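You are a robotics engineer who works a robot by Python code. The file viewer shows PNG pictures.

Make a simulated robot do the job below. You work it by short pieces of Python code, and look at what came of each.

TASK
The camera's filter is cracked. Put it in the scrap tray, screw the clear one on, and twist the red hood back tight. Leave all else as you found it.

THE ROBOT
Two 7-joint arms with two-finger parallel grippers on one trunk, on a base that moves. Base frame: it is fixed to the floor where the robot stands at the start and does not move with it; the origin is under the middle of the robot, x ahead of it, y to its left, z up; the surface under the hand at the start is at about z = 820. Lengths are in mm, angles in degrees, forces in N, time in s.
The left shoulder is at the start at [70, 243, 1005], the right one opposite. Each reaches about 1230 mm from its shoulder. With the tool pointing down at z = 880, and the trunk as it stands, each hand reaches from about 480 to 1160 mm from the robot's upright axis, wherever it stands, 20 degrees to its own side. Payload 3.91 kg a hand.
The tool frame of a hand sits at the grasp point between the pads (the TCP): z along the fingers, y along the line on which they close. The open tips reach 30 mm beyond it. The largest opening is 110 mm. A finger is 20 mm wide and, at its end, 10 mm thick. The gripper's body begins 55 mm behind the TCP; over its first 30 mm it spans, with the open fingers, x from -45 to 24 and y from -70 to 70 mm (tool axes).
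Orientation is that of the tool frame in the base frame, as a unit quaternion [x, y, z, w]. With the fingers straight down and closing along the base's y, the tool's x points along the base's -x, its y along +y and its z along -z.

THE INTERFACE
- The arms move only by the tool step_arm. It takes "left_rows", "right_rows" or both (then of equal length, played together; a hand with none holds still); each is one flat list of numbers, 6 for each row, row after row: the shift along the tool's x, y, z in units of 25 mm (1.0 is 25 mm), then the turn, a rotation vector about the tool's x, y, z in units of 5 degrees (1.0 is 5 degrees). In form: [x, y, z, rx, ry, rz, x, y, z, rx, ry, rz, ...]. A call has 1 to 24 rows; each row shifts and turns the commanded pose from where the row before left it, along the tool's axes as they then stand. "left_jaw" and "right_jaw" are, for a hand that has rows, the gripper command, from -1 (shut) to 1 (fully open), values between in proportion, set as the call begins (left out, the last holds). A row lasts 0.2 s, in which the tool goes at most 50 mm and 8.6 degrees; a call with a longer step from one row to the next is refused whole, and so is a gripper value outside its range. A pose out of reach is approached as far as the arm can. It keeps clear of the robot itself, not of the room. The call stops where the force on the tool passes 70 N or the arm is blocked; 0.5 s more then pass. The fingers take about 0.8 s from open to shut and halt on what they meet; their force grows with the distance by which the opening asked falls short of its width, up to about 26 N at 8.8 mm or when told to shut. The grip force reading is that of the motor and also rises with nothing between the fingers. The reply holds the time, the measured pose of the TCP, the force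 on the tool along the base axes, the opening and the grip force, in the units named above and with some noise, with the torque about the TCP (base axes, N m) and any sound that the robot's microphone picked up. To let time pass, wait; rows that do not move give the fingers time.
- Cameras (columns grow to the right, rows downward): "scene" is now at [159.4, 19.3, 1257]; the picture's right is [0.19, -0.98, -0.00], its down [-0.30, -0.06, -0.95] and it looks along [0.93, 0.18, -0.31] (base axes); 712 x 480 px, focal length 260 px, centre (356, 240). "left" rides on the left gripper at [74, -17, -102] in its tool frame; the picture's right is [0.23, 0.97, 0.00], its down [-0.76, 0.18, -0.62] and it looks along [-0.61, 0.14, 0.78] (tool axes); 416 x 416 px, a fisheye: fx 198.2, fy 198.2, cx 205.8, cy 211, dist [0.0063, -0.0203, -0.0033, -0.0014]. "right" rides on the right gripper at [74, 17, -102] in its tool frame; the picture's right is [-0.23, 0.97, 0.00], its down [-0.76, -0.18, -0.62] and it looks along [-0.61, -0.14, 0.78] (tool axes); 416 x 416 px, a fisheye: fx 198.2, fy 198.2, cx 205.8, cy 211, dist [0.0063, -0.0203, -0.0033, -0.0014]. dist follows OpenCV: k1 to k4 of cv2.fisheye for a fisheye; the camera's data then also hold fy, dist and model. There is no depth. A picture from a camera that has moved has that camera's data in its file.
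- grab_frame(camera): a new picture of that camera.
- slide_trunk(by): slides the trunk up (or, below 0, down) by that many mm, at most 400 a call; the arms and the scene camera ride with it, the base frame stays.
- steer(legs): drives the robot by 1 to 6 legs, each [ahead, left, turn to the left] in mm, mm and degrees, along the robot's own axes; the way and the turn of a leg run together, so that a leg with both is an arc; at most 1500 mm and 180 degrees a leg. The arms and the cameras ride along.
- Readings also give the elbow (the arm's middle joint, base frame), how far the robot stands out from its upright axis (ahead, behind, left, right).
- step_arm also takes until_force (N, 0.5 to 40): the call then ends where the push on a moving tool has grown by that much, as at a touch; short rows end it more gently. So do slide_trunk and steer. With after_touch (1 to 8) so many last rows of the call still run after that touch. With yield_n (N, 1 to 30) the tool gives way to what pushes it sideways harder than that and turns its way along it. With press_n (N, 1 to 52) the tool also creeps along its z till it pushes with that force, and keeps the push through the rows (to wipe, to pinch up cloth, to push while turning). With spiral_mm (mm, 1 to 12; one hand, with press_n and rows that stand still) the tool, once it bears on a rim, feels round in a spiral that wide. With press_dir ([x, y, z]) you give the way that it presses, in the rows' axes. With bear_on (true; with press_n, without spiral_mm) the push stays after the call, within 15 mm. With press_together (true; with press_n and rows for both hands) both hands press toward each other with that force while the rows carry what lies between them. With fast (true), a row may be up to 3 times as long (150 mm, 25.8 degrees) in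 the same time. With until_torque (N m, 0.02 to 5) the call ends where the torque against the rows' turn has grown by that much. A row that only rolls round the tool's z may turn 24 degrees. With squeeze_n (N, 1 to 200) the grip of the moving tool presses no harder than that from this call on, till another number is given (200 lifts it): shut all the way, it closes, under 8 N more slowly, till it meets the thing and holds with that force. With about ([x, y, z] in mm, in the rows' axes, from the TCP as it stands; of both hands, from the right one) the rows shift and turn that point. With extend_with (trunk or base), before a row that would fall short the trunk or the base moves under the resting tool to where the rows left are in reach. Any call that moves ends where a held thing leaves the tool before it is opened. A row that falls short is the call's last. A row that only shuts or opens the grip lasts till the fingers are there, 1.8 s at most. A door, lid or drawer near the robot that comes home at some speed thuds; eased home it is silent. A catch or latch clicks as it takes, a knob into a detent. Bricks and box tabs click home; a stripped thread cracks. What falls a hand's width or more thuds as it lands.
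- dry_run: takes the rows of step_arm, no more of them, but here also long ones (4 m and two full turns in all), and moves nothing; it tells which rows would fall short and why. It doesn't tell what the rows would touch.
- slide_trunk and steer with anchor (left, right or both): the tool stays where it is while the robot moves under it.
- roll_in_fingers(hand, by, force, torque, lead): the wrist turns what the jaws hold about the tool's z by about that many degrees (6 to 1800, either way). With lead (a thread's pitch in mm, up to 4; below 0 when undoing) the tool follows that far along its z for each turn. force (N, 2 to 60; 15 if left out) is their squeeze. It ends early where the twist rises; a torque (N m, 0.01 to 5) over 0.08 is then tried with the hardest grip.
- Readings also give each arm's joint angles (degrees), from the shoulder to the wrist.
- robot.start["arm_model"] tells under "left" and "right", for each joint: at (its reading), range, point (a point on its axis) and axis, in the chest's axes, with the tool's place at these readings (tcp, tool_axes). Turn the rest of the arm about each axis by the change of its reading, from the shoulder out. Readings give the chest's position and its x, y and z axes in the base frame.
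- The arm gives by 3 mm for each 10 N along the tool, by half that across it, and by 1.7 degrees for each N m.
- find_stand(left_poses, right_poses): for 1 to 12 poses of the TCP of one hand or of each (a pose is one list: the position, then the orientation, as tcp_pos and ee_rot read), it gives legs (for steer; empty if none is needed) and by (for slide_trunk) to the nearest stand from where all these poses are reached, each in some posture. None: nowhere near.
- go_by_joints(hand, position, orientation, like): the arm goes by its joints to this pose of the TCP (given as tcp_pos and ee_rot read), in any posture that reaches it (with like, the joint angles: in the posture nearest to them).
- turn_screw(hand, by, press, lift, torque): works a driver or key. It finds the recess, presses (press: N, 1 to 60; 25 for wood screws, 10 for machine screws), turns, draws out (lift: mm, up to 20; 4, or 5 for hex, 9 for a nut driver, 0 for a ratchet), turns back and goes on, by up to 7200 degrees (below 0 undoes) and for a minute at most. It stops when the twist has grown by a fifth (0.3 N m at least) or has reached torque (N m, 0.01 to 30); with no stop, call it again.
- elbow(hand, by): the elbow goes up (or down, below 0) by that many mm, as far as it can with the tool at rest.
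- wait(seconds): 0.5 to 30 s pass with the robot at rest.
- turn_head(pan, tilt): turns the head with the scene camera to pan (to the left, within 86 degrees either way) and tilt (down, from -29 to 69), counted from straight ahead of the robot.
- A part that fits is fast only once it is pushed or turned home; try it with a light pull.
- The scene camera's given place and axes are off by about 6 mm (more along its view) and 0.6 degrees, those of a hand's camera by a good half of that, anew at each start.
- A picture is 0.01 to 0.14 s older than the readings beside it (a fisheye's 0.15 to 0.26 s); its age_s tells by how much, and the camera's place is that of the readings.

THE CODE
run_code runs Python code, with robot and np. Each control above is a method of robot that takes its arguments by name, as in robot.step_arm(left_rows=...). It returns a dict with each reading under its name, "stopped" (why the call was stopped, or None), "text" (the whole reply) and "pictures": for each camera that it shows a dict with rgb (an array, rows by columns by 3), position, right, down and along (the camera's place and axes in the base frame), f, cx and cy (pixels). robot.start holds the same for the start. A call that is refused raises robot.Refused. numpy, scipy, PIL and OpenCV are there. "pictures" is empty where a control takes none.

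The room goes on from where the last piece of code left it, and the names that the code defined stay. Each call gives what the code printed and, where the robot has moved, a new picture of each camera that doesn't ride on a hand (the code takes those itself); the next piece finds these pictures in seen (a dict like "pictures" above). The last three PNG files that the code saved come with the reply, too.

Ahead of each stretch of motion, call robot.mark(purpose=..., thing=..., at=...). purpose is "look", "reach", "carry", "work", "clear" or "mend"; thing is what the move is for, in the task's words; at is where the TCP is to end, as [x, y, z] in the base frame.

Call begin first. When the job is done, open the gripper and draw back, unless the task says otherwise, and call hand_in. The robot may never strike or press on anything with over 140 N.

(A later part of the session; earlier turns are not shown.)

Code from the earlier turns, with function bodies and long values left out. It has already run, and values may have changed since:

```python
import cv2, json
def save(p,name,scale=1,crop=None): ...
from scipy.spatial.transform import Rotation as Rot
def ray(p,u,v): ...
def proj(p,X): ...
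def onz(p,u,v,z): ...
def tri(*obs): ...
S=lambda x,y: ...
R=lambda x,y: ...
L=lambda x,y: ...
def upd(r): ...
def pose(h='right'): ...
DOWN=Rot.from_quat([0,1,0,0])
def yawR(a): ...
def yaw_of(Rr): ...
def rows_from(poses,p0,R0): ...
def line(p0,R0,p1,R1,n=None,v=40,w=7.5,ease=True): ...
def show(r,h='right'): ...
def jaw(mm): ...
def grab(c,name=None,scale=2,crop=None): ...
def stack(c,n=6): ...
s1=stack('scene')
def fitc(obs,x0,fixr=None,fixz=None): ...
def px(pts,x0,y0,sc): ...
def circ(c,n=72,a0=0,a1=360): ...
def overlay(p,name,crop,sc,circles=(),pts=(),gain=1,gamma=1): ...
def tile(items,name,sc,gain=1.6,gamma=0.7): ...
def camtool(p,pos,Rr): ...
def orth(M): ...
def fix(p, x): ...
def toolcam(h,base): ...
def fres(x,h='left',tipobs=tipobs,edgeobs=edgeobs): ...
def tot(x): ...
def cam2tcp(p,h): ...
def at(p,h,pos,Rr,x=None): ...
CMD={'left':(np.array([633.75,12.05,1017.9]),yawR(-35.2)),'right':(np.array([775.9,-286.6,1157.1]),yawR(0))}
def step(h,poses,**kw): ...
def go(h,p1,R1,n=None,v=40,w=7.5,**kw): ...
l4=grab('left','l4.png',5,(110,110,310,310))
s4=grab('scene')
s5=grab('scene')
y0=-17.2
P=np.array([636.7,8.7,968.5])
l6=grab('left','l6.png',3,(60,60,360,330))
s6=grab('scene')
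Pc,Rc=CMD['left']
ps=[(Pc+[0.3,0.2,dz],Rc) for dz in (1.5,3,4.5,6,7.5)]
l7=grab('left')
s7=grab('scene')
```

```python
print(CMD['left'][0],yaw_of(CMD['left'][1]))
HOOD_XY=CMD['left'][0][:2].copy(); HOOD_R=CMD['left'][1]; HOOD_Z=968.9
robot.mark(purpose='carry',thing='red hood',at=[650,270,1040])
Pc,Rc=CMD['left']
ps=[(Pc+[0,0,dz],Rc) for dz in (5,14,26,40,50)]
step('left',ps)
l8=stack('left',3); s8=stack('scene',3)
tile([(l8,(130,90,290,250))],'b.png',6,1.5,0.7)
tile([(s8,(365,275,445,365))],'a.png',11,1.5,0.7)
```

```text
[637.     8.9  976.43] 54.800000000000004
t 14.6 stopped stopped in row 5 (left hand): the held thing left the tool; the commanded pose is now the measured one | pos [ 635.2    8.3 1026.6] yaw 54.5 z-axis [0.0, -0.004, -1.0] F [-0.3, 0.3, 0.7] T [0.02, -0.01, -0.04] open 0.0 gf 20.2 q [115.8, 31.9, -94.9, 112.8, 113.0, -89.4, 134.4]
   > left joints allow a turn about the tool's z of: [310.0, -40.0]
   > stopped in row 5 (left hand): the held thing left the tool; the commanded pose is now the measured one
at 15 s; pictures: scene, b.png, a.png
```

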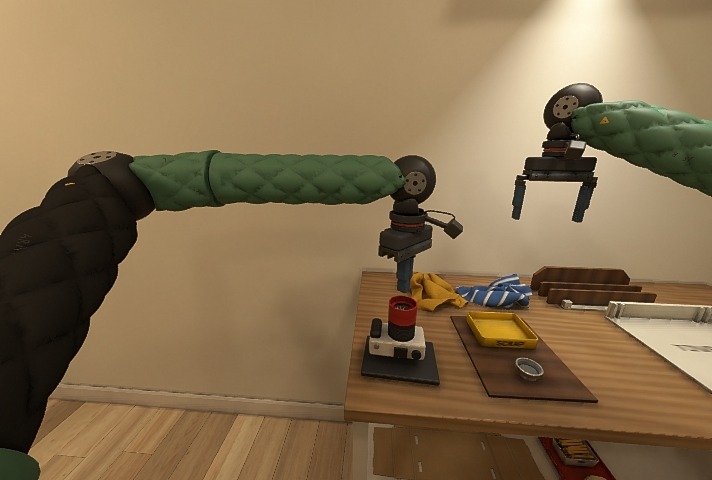

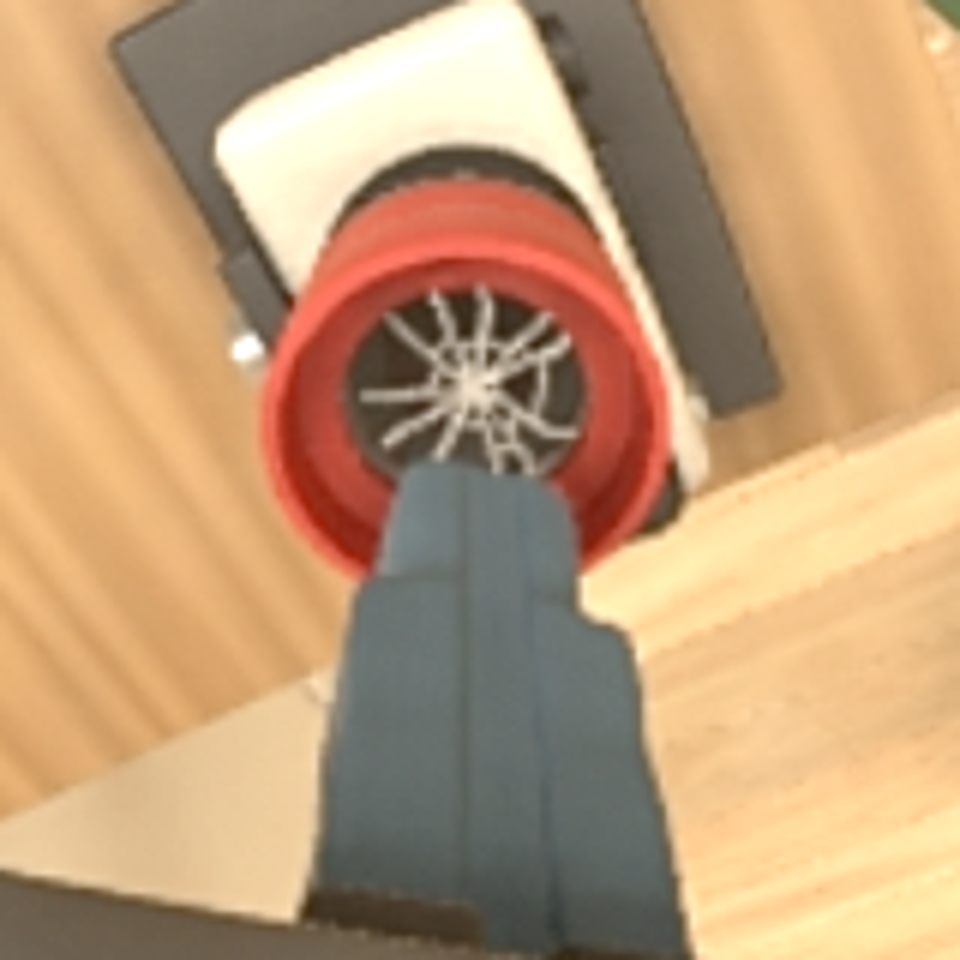

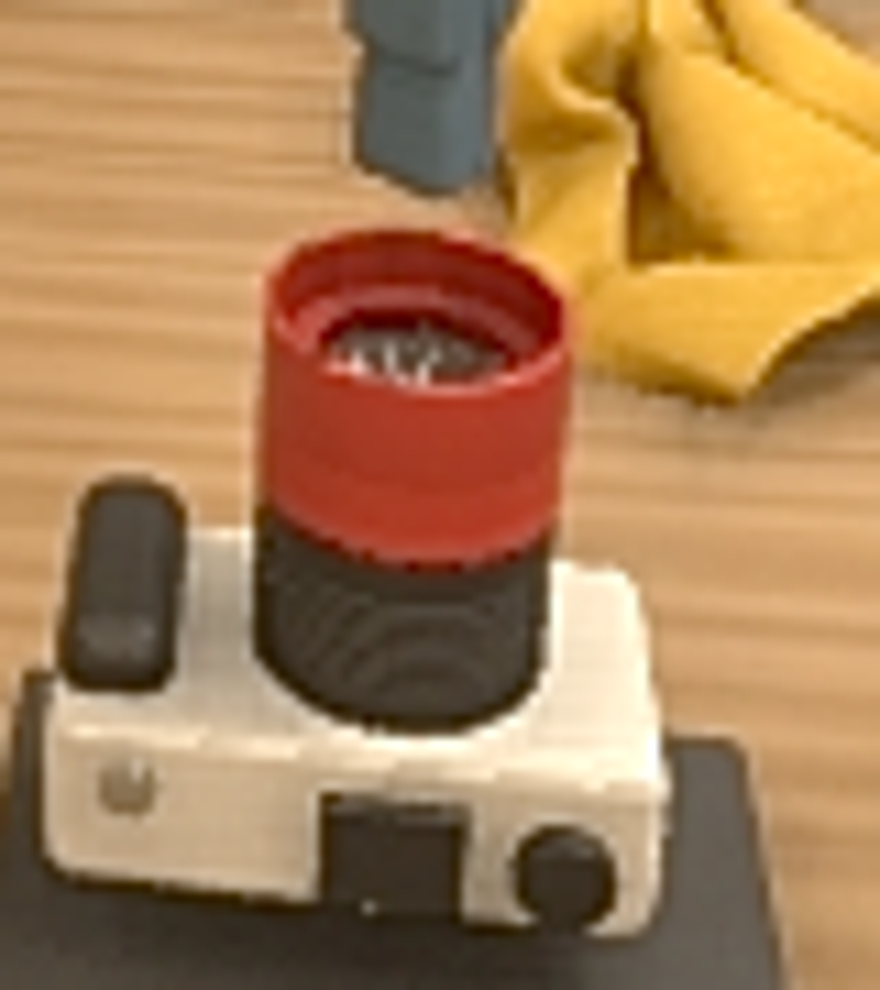

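```python
tile([(l7,(150,130,270,250))],'b.png',9,2.0,0.6)
tile([(s6,(380,288,425,345)),(s7,(380,288,425,345)),(s8,(380,288,425,345))],'a.png',11,2,0.6)
rr=stack('right',4)
tile([(s8,(505,345,555,395)),(rr,(181,23,231,73))],'c.png',14,1.3,0.8)
for s_ in (s1,s4,s6,s7,s8):
    a=cv2.cvtColor(s1['rgb'],cv2.COLOR_RGB2GRAY).astype(np.float32);b=cv2.cvtColor(s_['rgb'],cv2.COLOR_RGB2GRAY).astype(np.float32)
    print(np.round(cv2.phaseCorrelate(a[340:392,355:447].copy(),b[340:392,355:447].copy())[0],2),np.round(cv2.phaseCorrelate(a[305:410,445:600].copy(),b[305:410,445:600].copy())[0],2))
```

```text
[0. 0.] [0. 0.]
[-0.17  0.41] [-0.05  0.6 ]
[-0.03 -0.18] [ 0.07 -0.16]
[-0.09 -0.17] [ 0.03 -0.26]
[-0.06 -0.04] [-0.13 -0.17]
at 15 s; pictures: b.png, a.png, c.png
```

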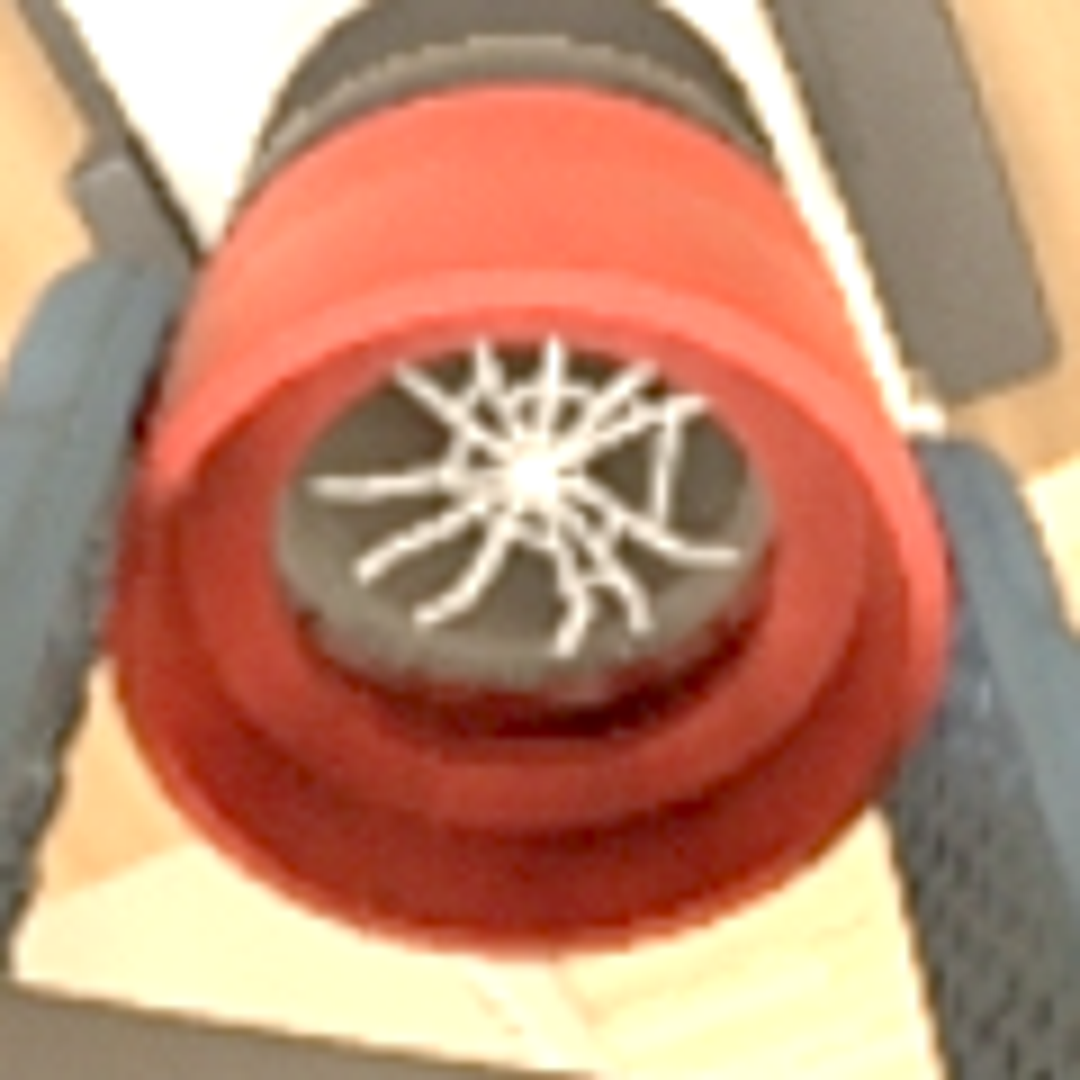

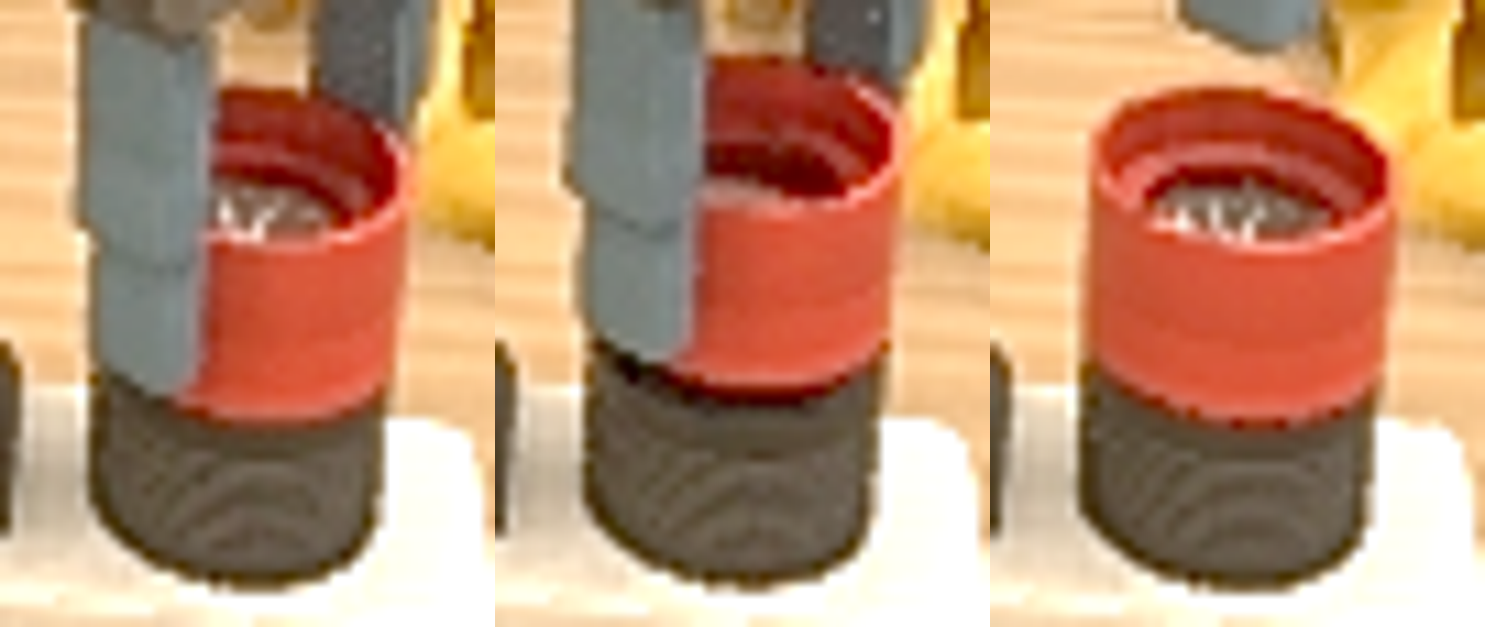

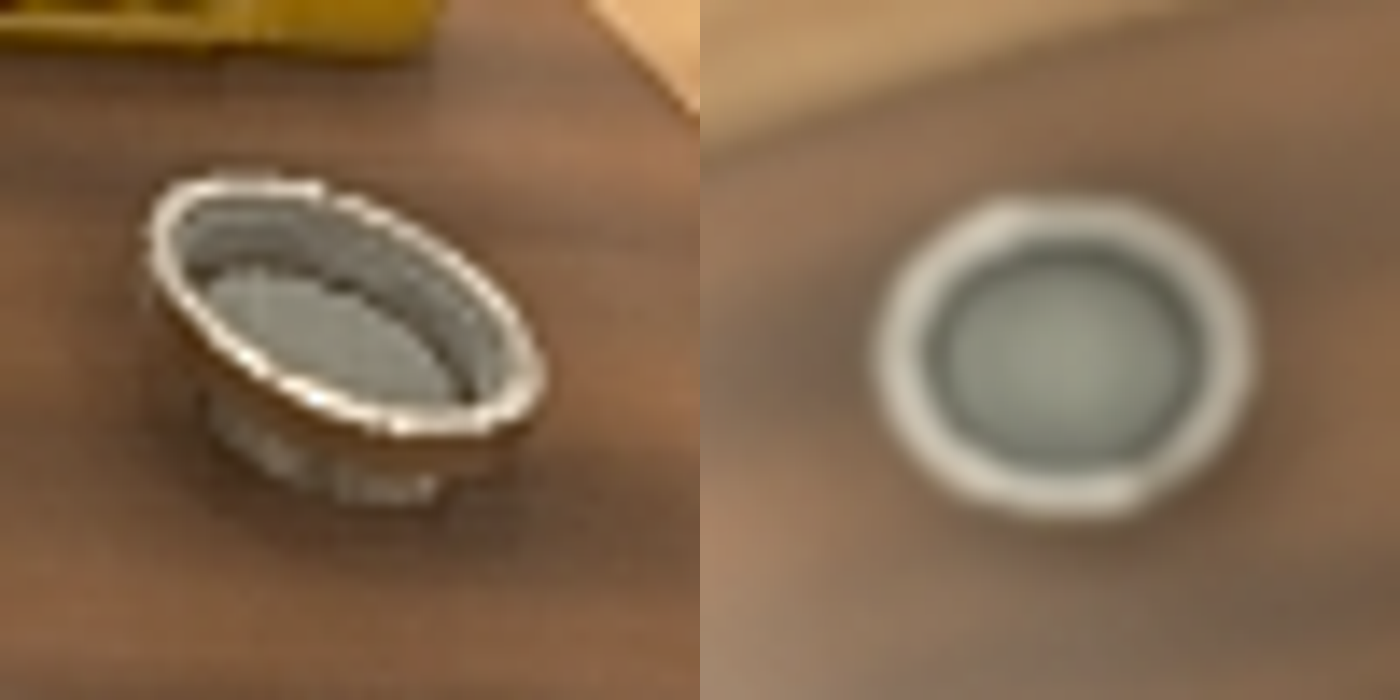

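```python
Pm,Rm=CMD['left']; Pc2,Rc2=cam2tcp(l8,'left'); print(Pm,Pc2)
P8=(Pm+Pc2)/2; R8=yawR(54.6)*Rot.from_rotvec([0,0,0])
L8p=px([(260,420),(285,330),(360,258),(465,232),(570,255),(645,325),(671,420),(650,505),(595,568),(355,578),(290,510)],130,90,6)
for R_ in (R8,Rm): 
    c,e=fitc([(at(l8,'left',P8,R_),L8p)],[635,6,968,30],fixr=30); print(c,e)
L6p=px([(112,445),(130,350),(200,285),(345,249),(480,280),(560,360),(579,440),(550,535),(470,605),(345,632),(230,603),(145,530)],140,110,5)
c,e=fitc([(at(l6,'left',np.zeros(3),DOWN),L6p)],[0,0,0,30],fixr=30); print('hood in tool when held',DOWN.inv().apply(c[:3]),c,e)
# crack centre
P6=np.array([635.8,7.5,969.7])
X,e=tri((at(l4,'left',np.array([636,8.3,969.6]),yawR(-35.4)),*px([(500,377)],110,110,5)[0]),(at(l6,'left',P6,yawR(54.8)),*px([(352,388)],140,110,5)[0]),(at(l8,'left',P8,R8),*px([(475,390)],130,90,6)[0])); print('crack',X,e)
q=at(l7,'left',P6+[0,0,7.8],yawR(54.8))
for z in (944,947,950,953):
    print(z,[np.round(np.hypot(*(onz(q,*uv,z)[:2]-P6[:2])),1) for uv in px([(290,590),(350,650),(450,688),(550,692),(650,660),(730,595)],150,130,9)])
```

```text
[ 635.2    8.3 1026.6] [ 635.82    7.41 1026.56]
[635.19   6.13 968.03  30.  ] 0.26
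[635.22   5.91 967.93  30.  ] 0.25
hood in tool when held [-0.88  0.56  2.  ] [ 0.88  0.56 -2.   30.  ] 0.64
crack [635.12   8.96 948.55] [0.9, 0.3, 1.1]
944 [np.float64(26.9), np.float64(28.3), np.float64(28.6), np.float64(28.3), np.float64(27.0), np.float64(25.2)]
947 [np.float64(25.3), np.float64(26.3), np.float64(26.3), np.float64(26.0), np.float64(24.9), np.float64(23.5)]
950 [np.float64(23.8), np.float64(24.4), np.float64(24.1), np.float64(23.7), np.float64(22.9), np.float64(21.9)]
953 [np.float64(22.4), np.float64(22.5), np.float64(21.9), np.float64(21.4), np.float64(20.8), np.float64(20.4)]
at 15 s; pictures: none, as the robot has not moved
```

```python
robot.mark(purpose='mend',thing='red hood',at=[635.6,7.2,967.5])
CMD['left']=(P8,Rm)
Pg=np.array([635.6,7.2,967.5])
ps=[(P8+[0,0,-2],yawR(52)),(P8+[0,0,-6],yawR(47)),(np.array([635.6,7.4,1014]),yawR(41)),(np.array([635.6,7.2,1005]),yawR(35)),(np.array([635.6,7.2,993]),yawR(31)),(np.array([635.6,7.2,980]),yawR(30)),(np.array([635.6,7.2,971]),yawR(30)),(Pg,yawR(30))]
step('left',ps,left_jaw=jaw(76))
l9=grab('left')
q=at(l9,'left',Pg,yawR(30))
overlay(q,'l3.png',(110,110,310,310),5,[[Pg[0],Pg[1],968,30]],gain=1.4,gamma=0.8)
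```

```text
t 16.7 stopped None | pos [634.1   9.3 967.6] yaw 30.3 z-axis [0.001, 0.004, -1.0] F [-0.7, 0.6, 0.0] T [0.01, 0.04, -0.01] open 76.4 gf 0.1 q [110.1, 32.2, -94.6, 115.2, 107.3, -88.4, 112.3]
   > left joints allow a turn about the tool's z of: [280.0, -90.0]
at 17 s; pictures: scene, l3.png
```

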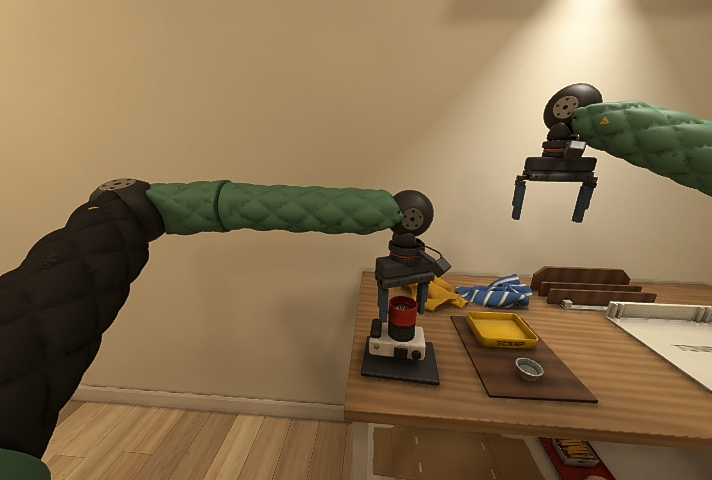

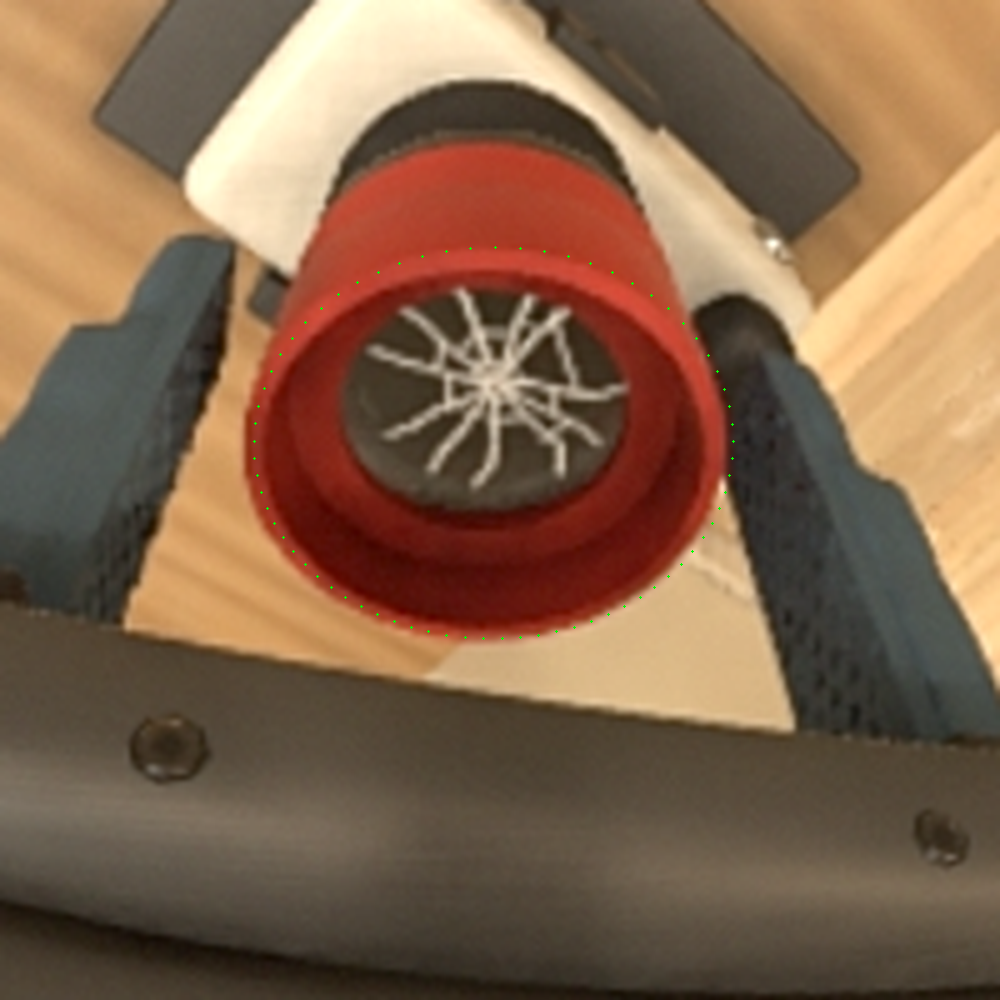

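```python
Pg=np.array([636.2,6.1,967.5]); Rg=yawR(30)
step('left',[(Pg,Rg)]*4,left_jaw=-1)
robot.mark(purpose='carry',thing='red hood',at=[636,6,1003])
r=step('left',[(Pg+[0,0,dz],Rg) for dz in np.arange(3,37,3)],until_force=6)
l10=grab('left'); s10=grab('scene')
tile([(l10,(140,110,280,250))],'b.png',7,2.0,0.6)
tile([(s10,(375,275,430,345))],'a.png',12,2,0.6)
```

```text
t 17.7 stopped None | pos [635.6   6.4 965.5] yaw 30.3 z-axis [0.0, 0.0, -1.0] F [0.4, 0.7, 0.1] T [-0.06, -0.04, -0.01] open 57.5 gf 26.2 q [110.0, 32.2, -94.5, 115.2, 107.2, -88.3, 112.3]
   > left joints allow a turn about the tool's z of: [280.0, -90.0]
t 18.8 stopped stopped in row 3 (left hand): the force on the tool changed by as much as was asked; the commanded pose now lies on the row's line, as far along as the tool got | pos [635.4   6.1 965.5] yaw 30.3 z-axis [0.0, 0.0, -1.0] F [-0.5, -0.2, 1.5] T [-0.06, 0.01, 0.04] open 57.1 gf 25.7 q [109.9, 32.1, -94.5, 115.1, 107.2, -88.4, 112.3]
   > left joints allow a turn about the tool's z of: [280.0, -60.0]
   > stopped in row 3 (left hand): the force on the tool changed by as much as was asked; the commanded pose now lies on the row's line, as far along as the tool got
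at 19 s; pictures: scene, b.png, a.png
```

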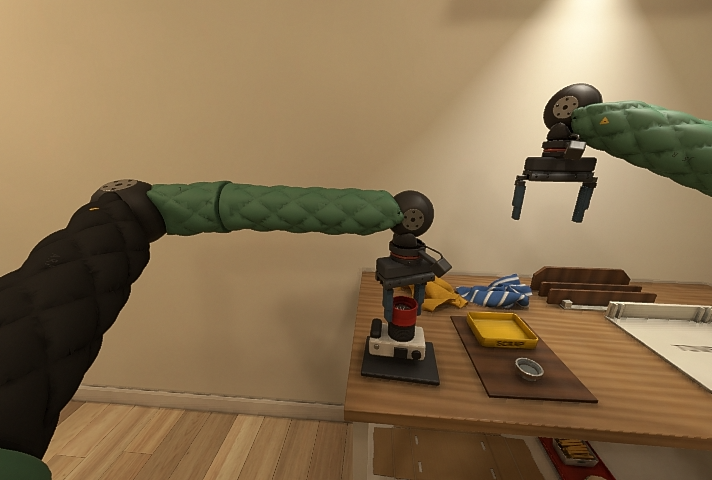

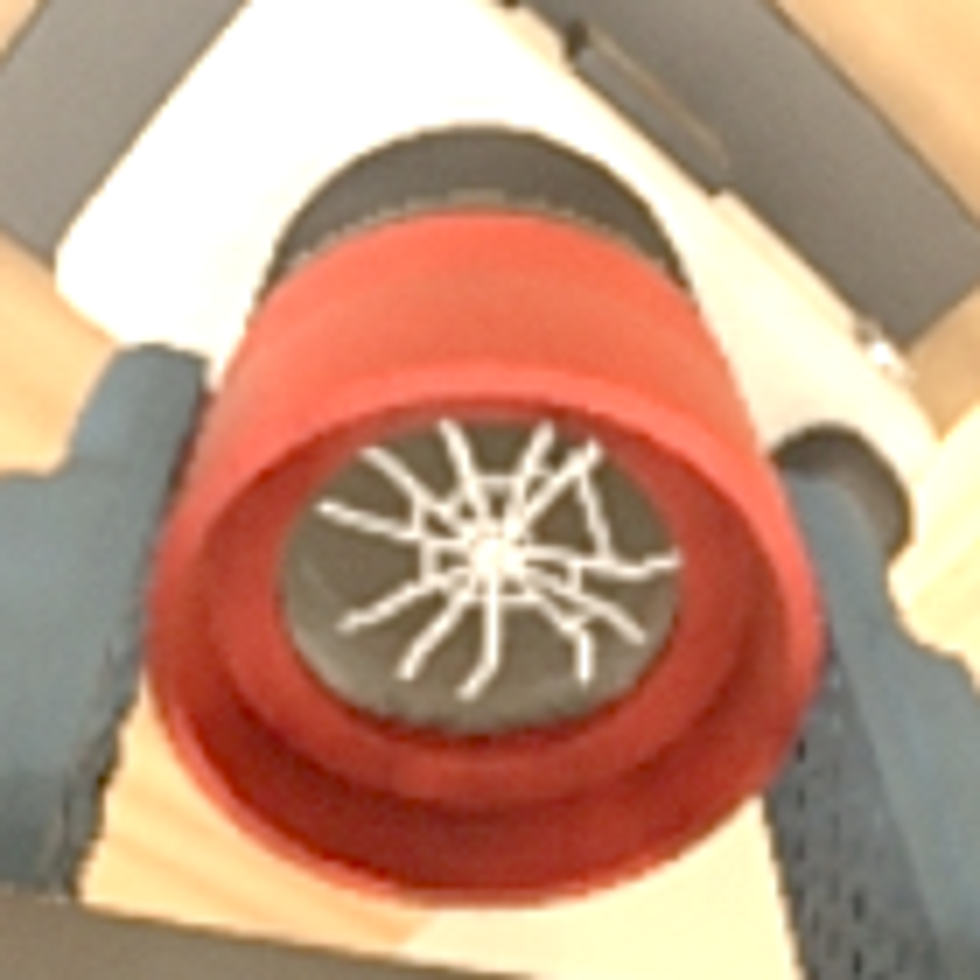

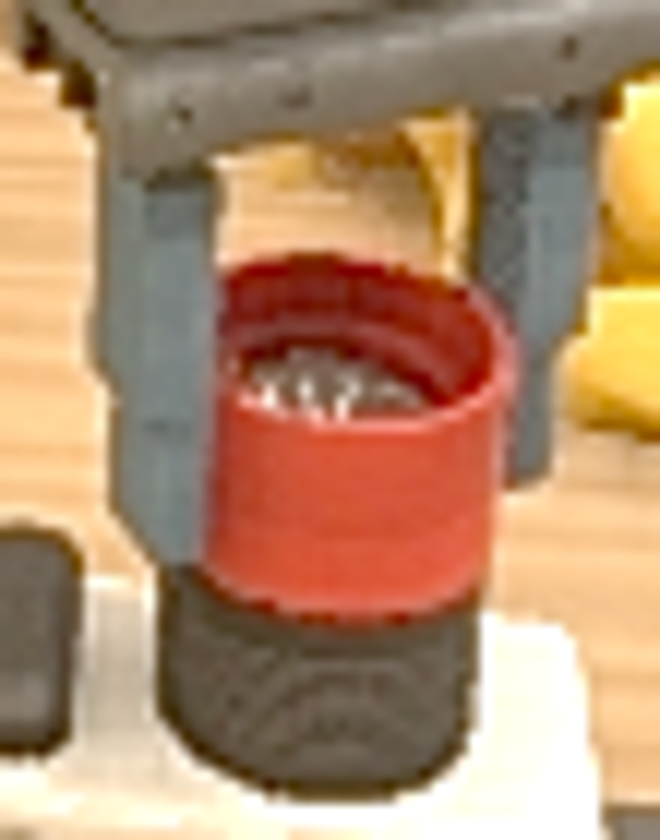

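```python
Pg=np.array([635.5,6.3,965.8]); CMD['left']=(Pg,yawR(30.2))
robot.mark(purpose='work',thing='red hood',at=[635.5,6.3,967])
r=step('left',[(Pg+[0,0,0.03*a],yawR(30.2+a)) for a in (4,10,16,22,26)],until_torque=0.25)
if not r['stopped']:
    Pc,Rc=CMD['left']
    robot.mark(purpose='carry',thing='red hood',at=[635.5,6.3,1003])
    r=step('left',[(Pc+[0,0,dz],Rc) for dz in np.arange(3,37,3)],until_force=6)
l10=grab('left'); s10=grab('scene')
tile([(l10,(140,110,280,250))],'b.png',7,2.0,0.6)
tile([(s10,(375,265,430,345))],'a.png',12,2,0.6)
```

```text
t 20.1 stopped None | pos [635.6   7.4 967.2] yaw 56.1 z-axis [0.001, -0.002, -1.0] F [-3.0, 0.8, -0.3] T [0.03, 0.06, -0.05] open 57.1 gf 26.1 q [112.0, 32.0, -96.8, 115.0, 108.3, -86.6, 137.5]
   > left joints allow a turn about the tool's z of: [310.0, -70.0]
t 22.8 stopped None | pos [ 635.1    6.8 1003.9] yaw 56.1 z-axis [0.001, -0.002, -1.0] F [0.0, 0.5, -0.5] T [0.01, 0.01, -0.03] open 57.1 gf 25.4 q [113.7, 31.9, -94.9, 113.8, 110.8, -88.9, 137.0]
   > left joints allow a turn about the tool's z of: [310.0, -40.0]
at 23 s; pictures: scene, b.png, a.png
```

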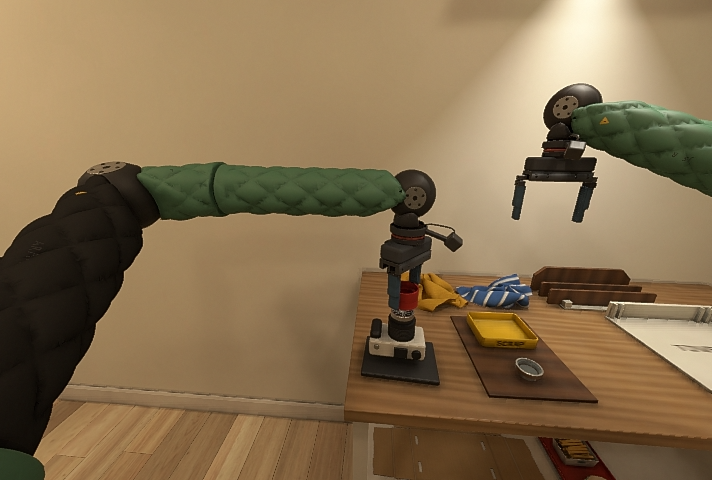

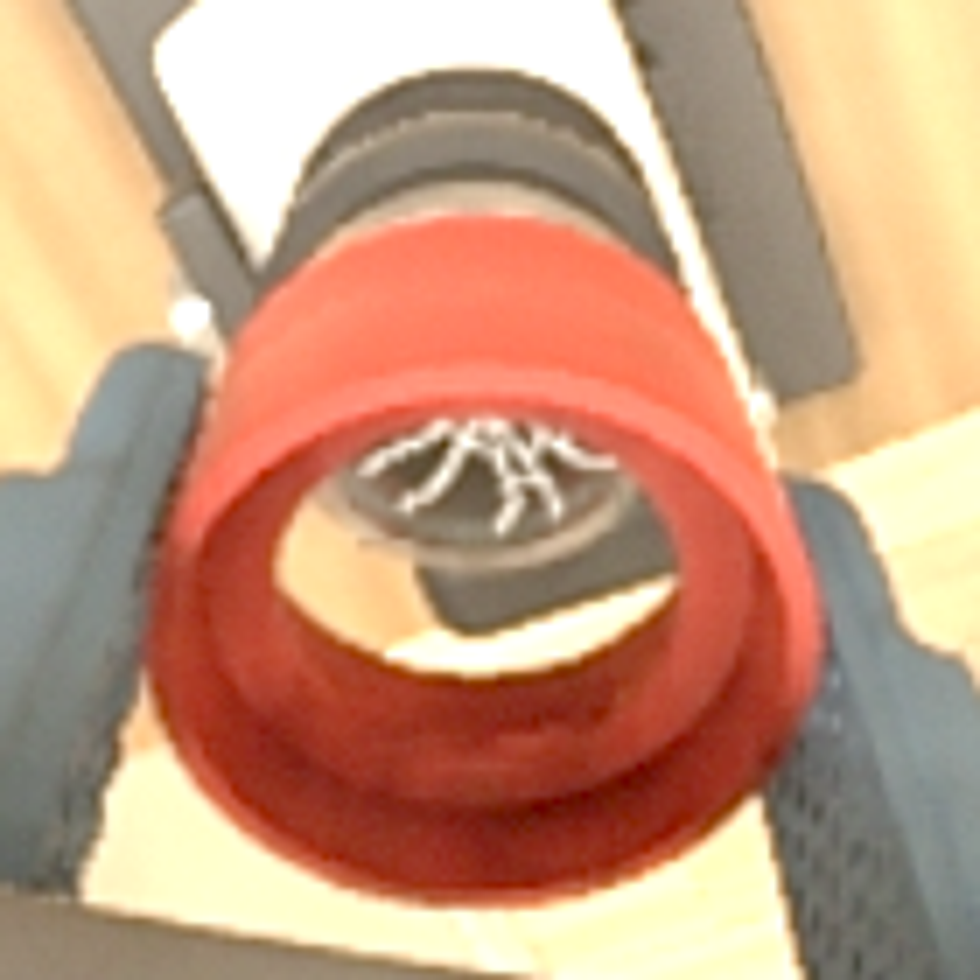

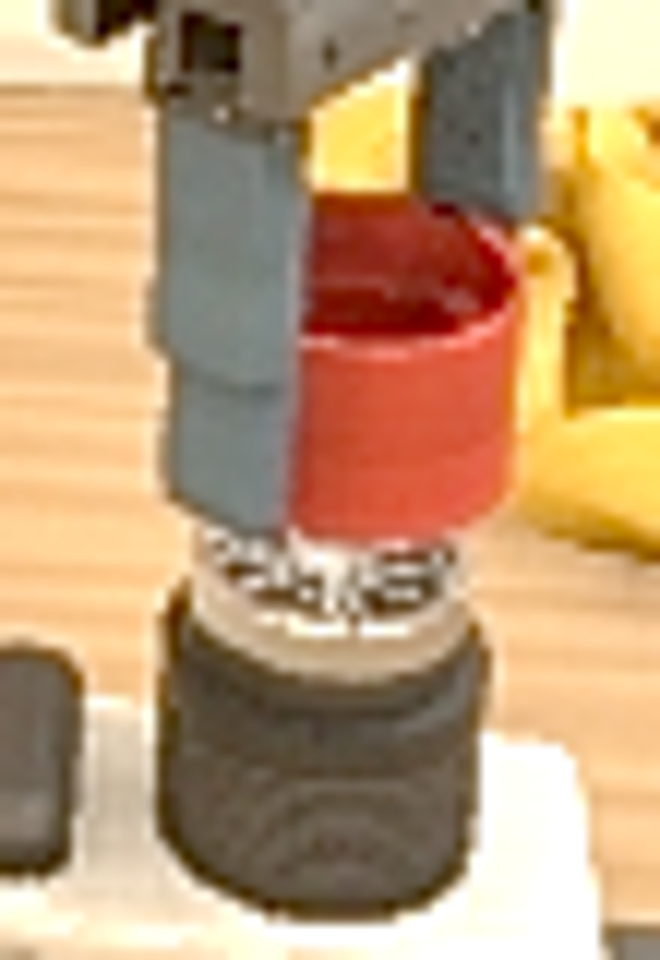

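```python
HOOD_P=np.array([635.5,6.3,966.6]); HOOD_R=CMD['left'][1]; l10ref=l10
def both(pl,pr,**kw):
    n=max(len(pl),len(pr)); pl=pl+[pl[-1]]*(n-len(pl)); pr=pr+[pr[-1]]*(n-len(pr))
    r=robot.step_arm(left_rows=rows_from(pl,*CMD['left']),right_rows=rows_from(pr,*CMD['right']),**kw); upd(r); show(r,'left'); show(r,'right')
    for h,p in (('left',pl),('right',pr)): CMD[h]=pose(h) if r['stopped'] else p[-1]
    return r
def bez(ctrl,R0,R1,n,ease=0.65):
    ctrl=[np.array(c,float) for c in ctrl]
    def B(t):
        q=list(ctrl)
        while len(q)>1: q=[a*(1-t)+b*t for a,b in zip(q[:-1],q[1:])]
        return q[0]
    tt=np.linspace(0,1,400); pts=np.array([B(t) for t in tt]); L=np.r_[0,np.cumsum(np.linalg.norm(np.diff(pts,axis=0),axis=1))]; L/=L[-1]
    t=np.arange(1,n+1)/n; s=(1-ease)*t+ease*(3*t**2-2*t**3); rv=(R0.inv()*R1).as_rotvec()
    return [(B(np.interp(x,L,tt)),R0*Rot.from_rotvec(rv*x)) for x in s]
Pl,Rl=CMD['left']; Pr,Rr=CMD['right']
pl=bez([Pl,Pl+[0,15,35],[645,270,1035]],Rl,Rl,12)
pr=bez([Pr,[655,-70,1035]],Rr,yawR(-10),12)
print(robot.dry_run(left_rows=rows_from(pl,Pl,Rl),right_rows=rows_from(pr,Pr,Rr))['text'])
robot.mark(purpose='reach',thing='cracked filter',at=[635,7,972])
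both(pl,pr,right_jaw=jaw(80))
r1=stack('right',4); s11=stack('scene',4)
save(r1,'r1.png',2.5)
tile([(s11,(375,290,435,350)),(s11,(500,340,560,400))],'a.png',12,1.5,0.7)
```

```text
every row is in reach
t 26.4 stopped None | pos [ 647.5  271.4 1036. ] yaw 56.1 z-axis [0.001, -0.002, -1.0] F [0.5, -0.5, -1.0] T [0.0, 0.02, -0.01] open 57.1 gf 25.8 q [116.2, 57.5, -95.2, 116.6, 109.7, -98.4, 116.1]
   > left joints allow a turn about the tool's z of: [290.0, -60.0]
   > right joints allow a turn about the tool's z of: [290.0, -80.0]
t 26.4 stopped None | pos [ 653.6  -69.8 1035.1] yaw -10.0 z-axis [-0.004, 0.0, -1.0] F [-0.2, -0.2, 0.0] T [0.01, -0.02, -0.03] open 79.9 gf 0.0 q [114.6, 37.7, -93.6, 112.7, -67.9, 92.9, -95.1]
   > left joints allow a turn about the tool's z of: [290.0, -60.0]
   > right joints allow a turn about the tool's z of: [290.0, -80.0]
at 26 s; pictures: scene, r1.png, a.png
```

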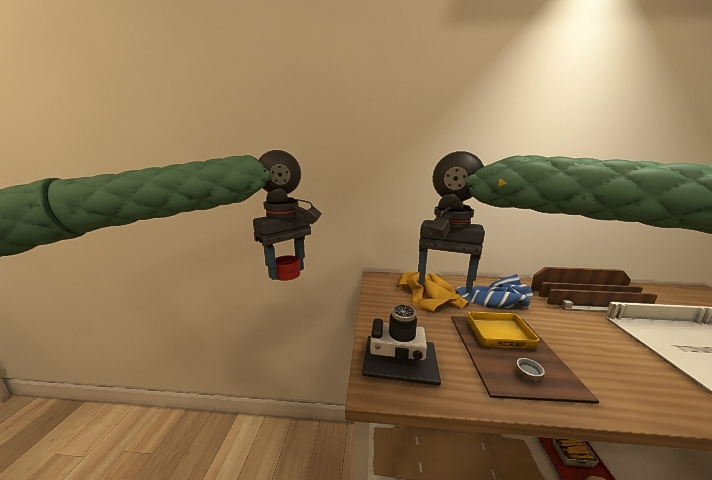

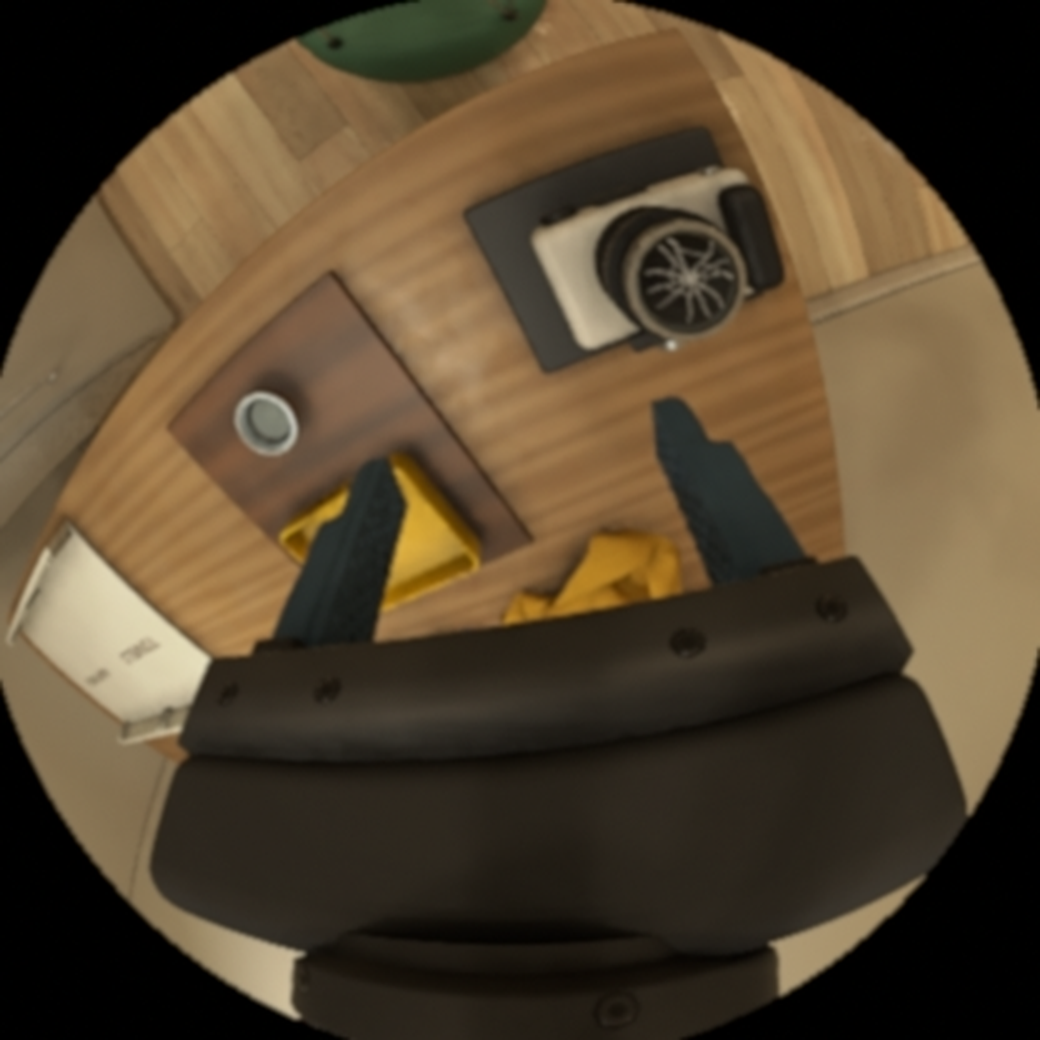

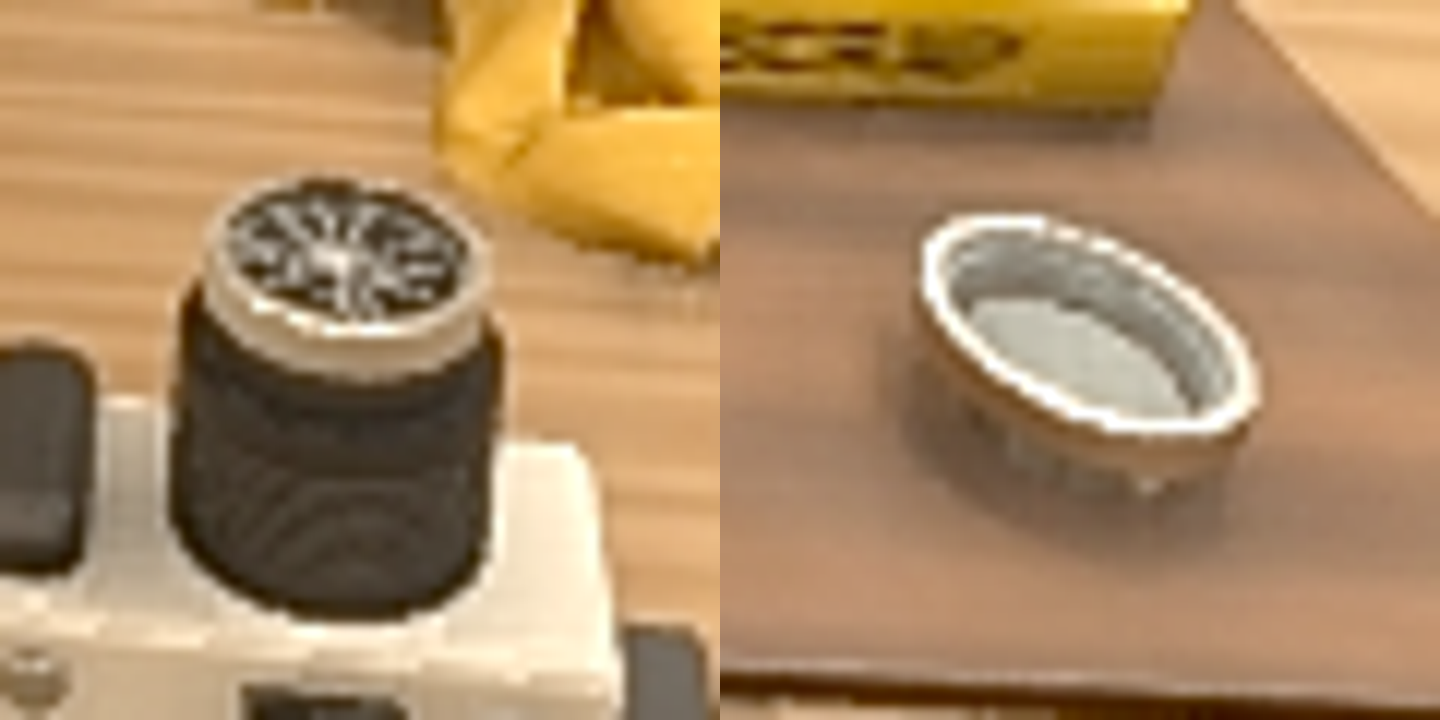

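```python
tile([(rr,(90,175,160,275)),(rr,(270,145,340,245))],'a.png',10)
tile([(r1,(100,170,170,270)),(r1,(250,145,320,245))],'b.png',10)
tile([(r1,(225,70,315,150)),(r1,(65,130,145,210))],'c.png',9,1.4,0.7)
```

```text
at 26 s; pictures: a.png, b.png, c.png
```

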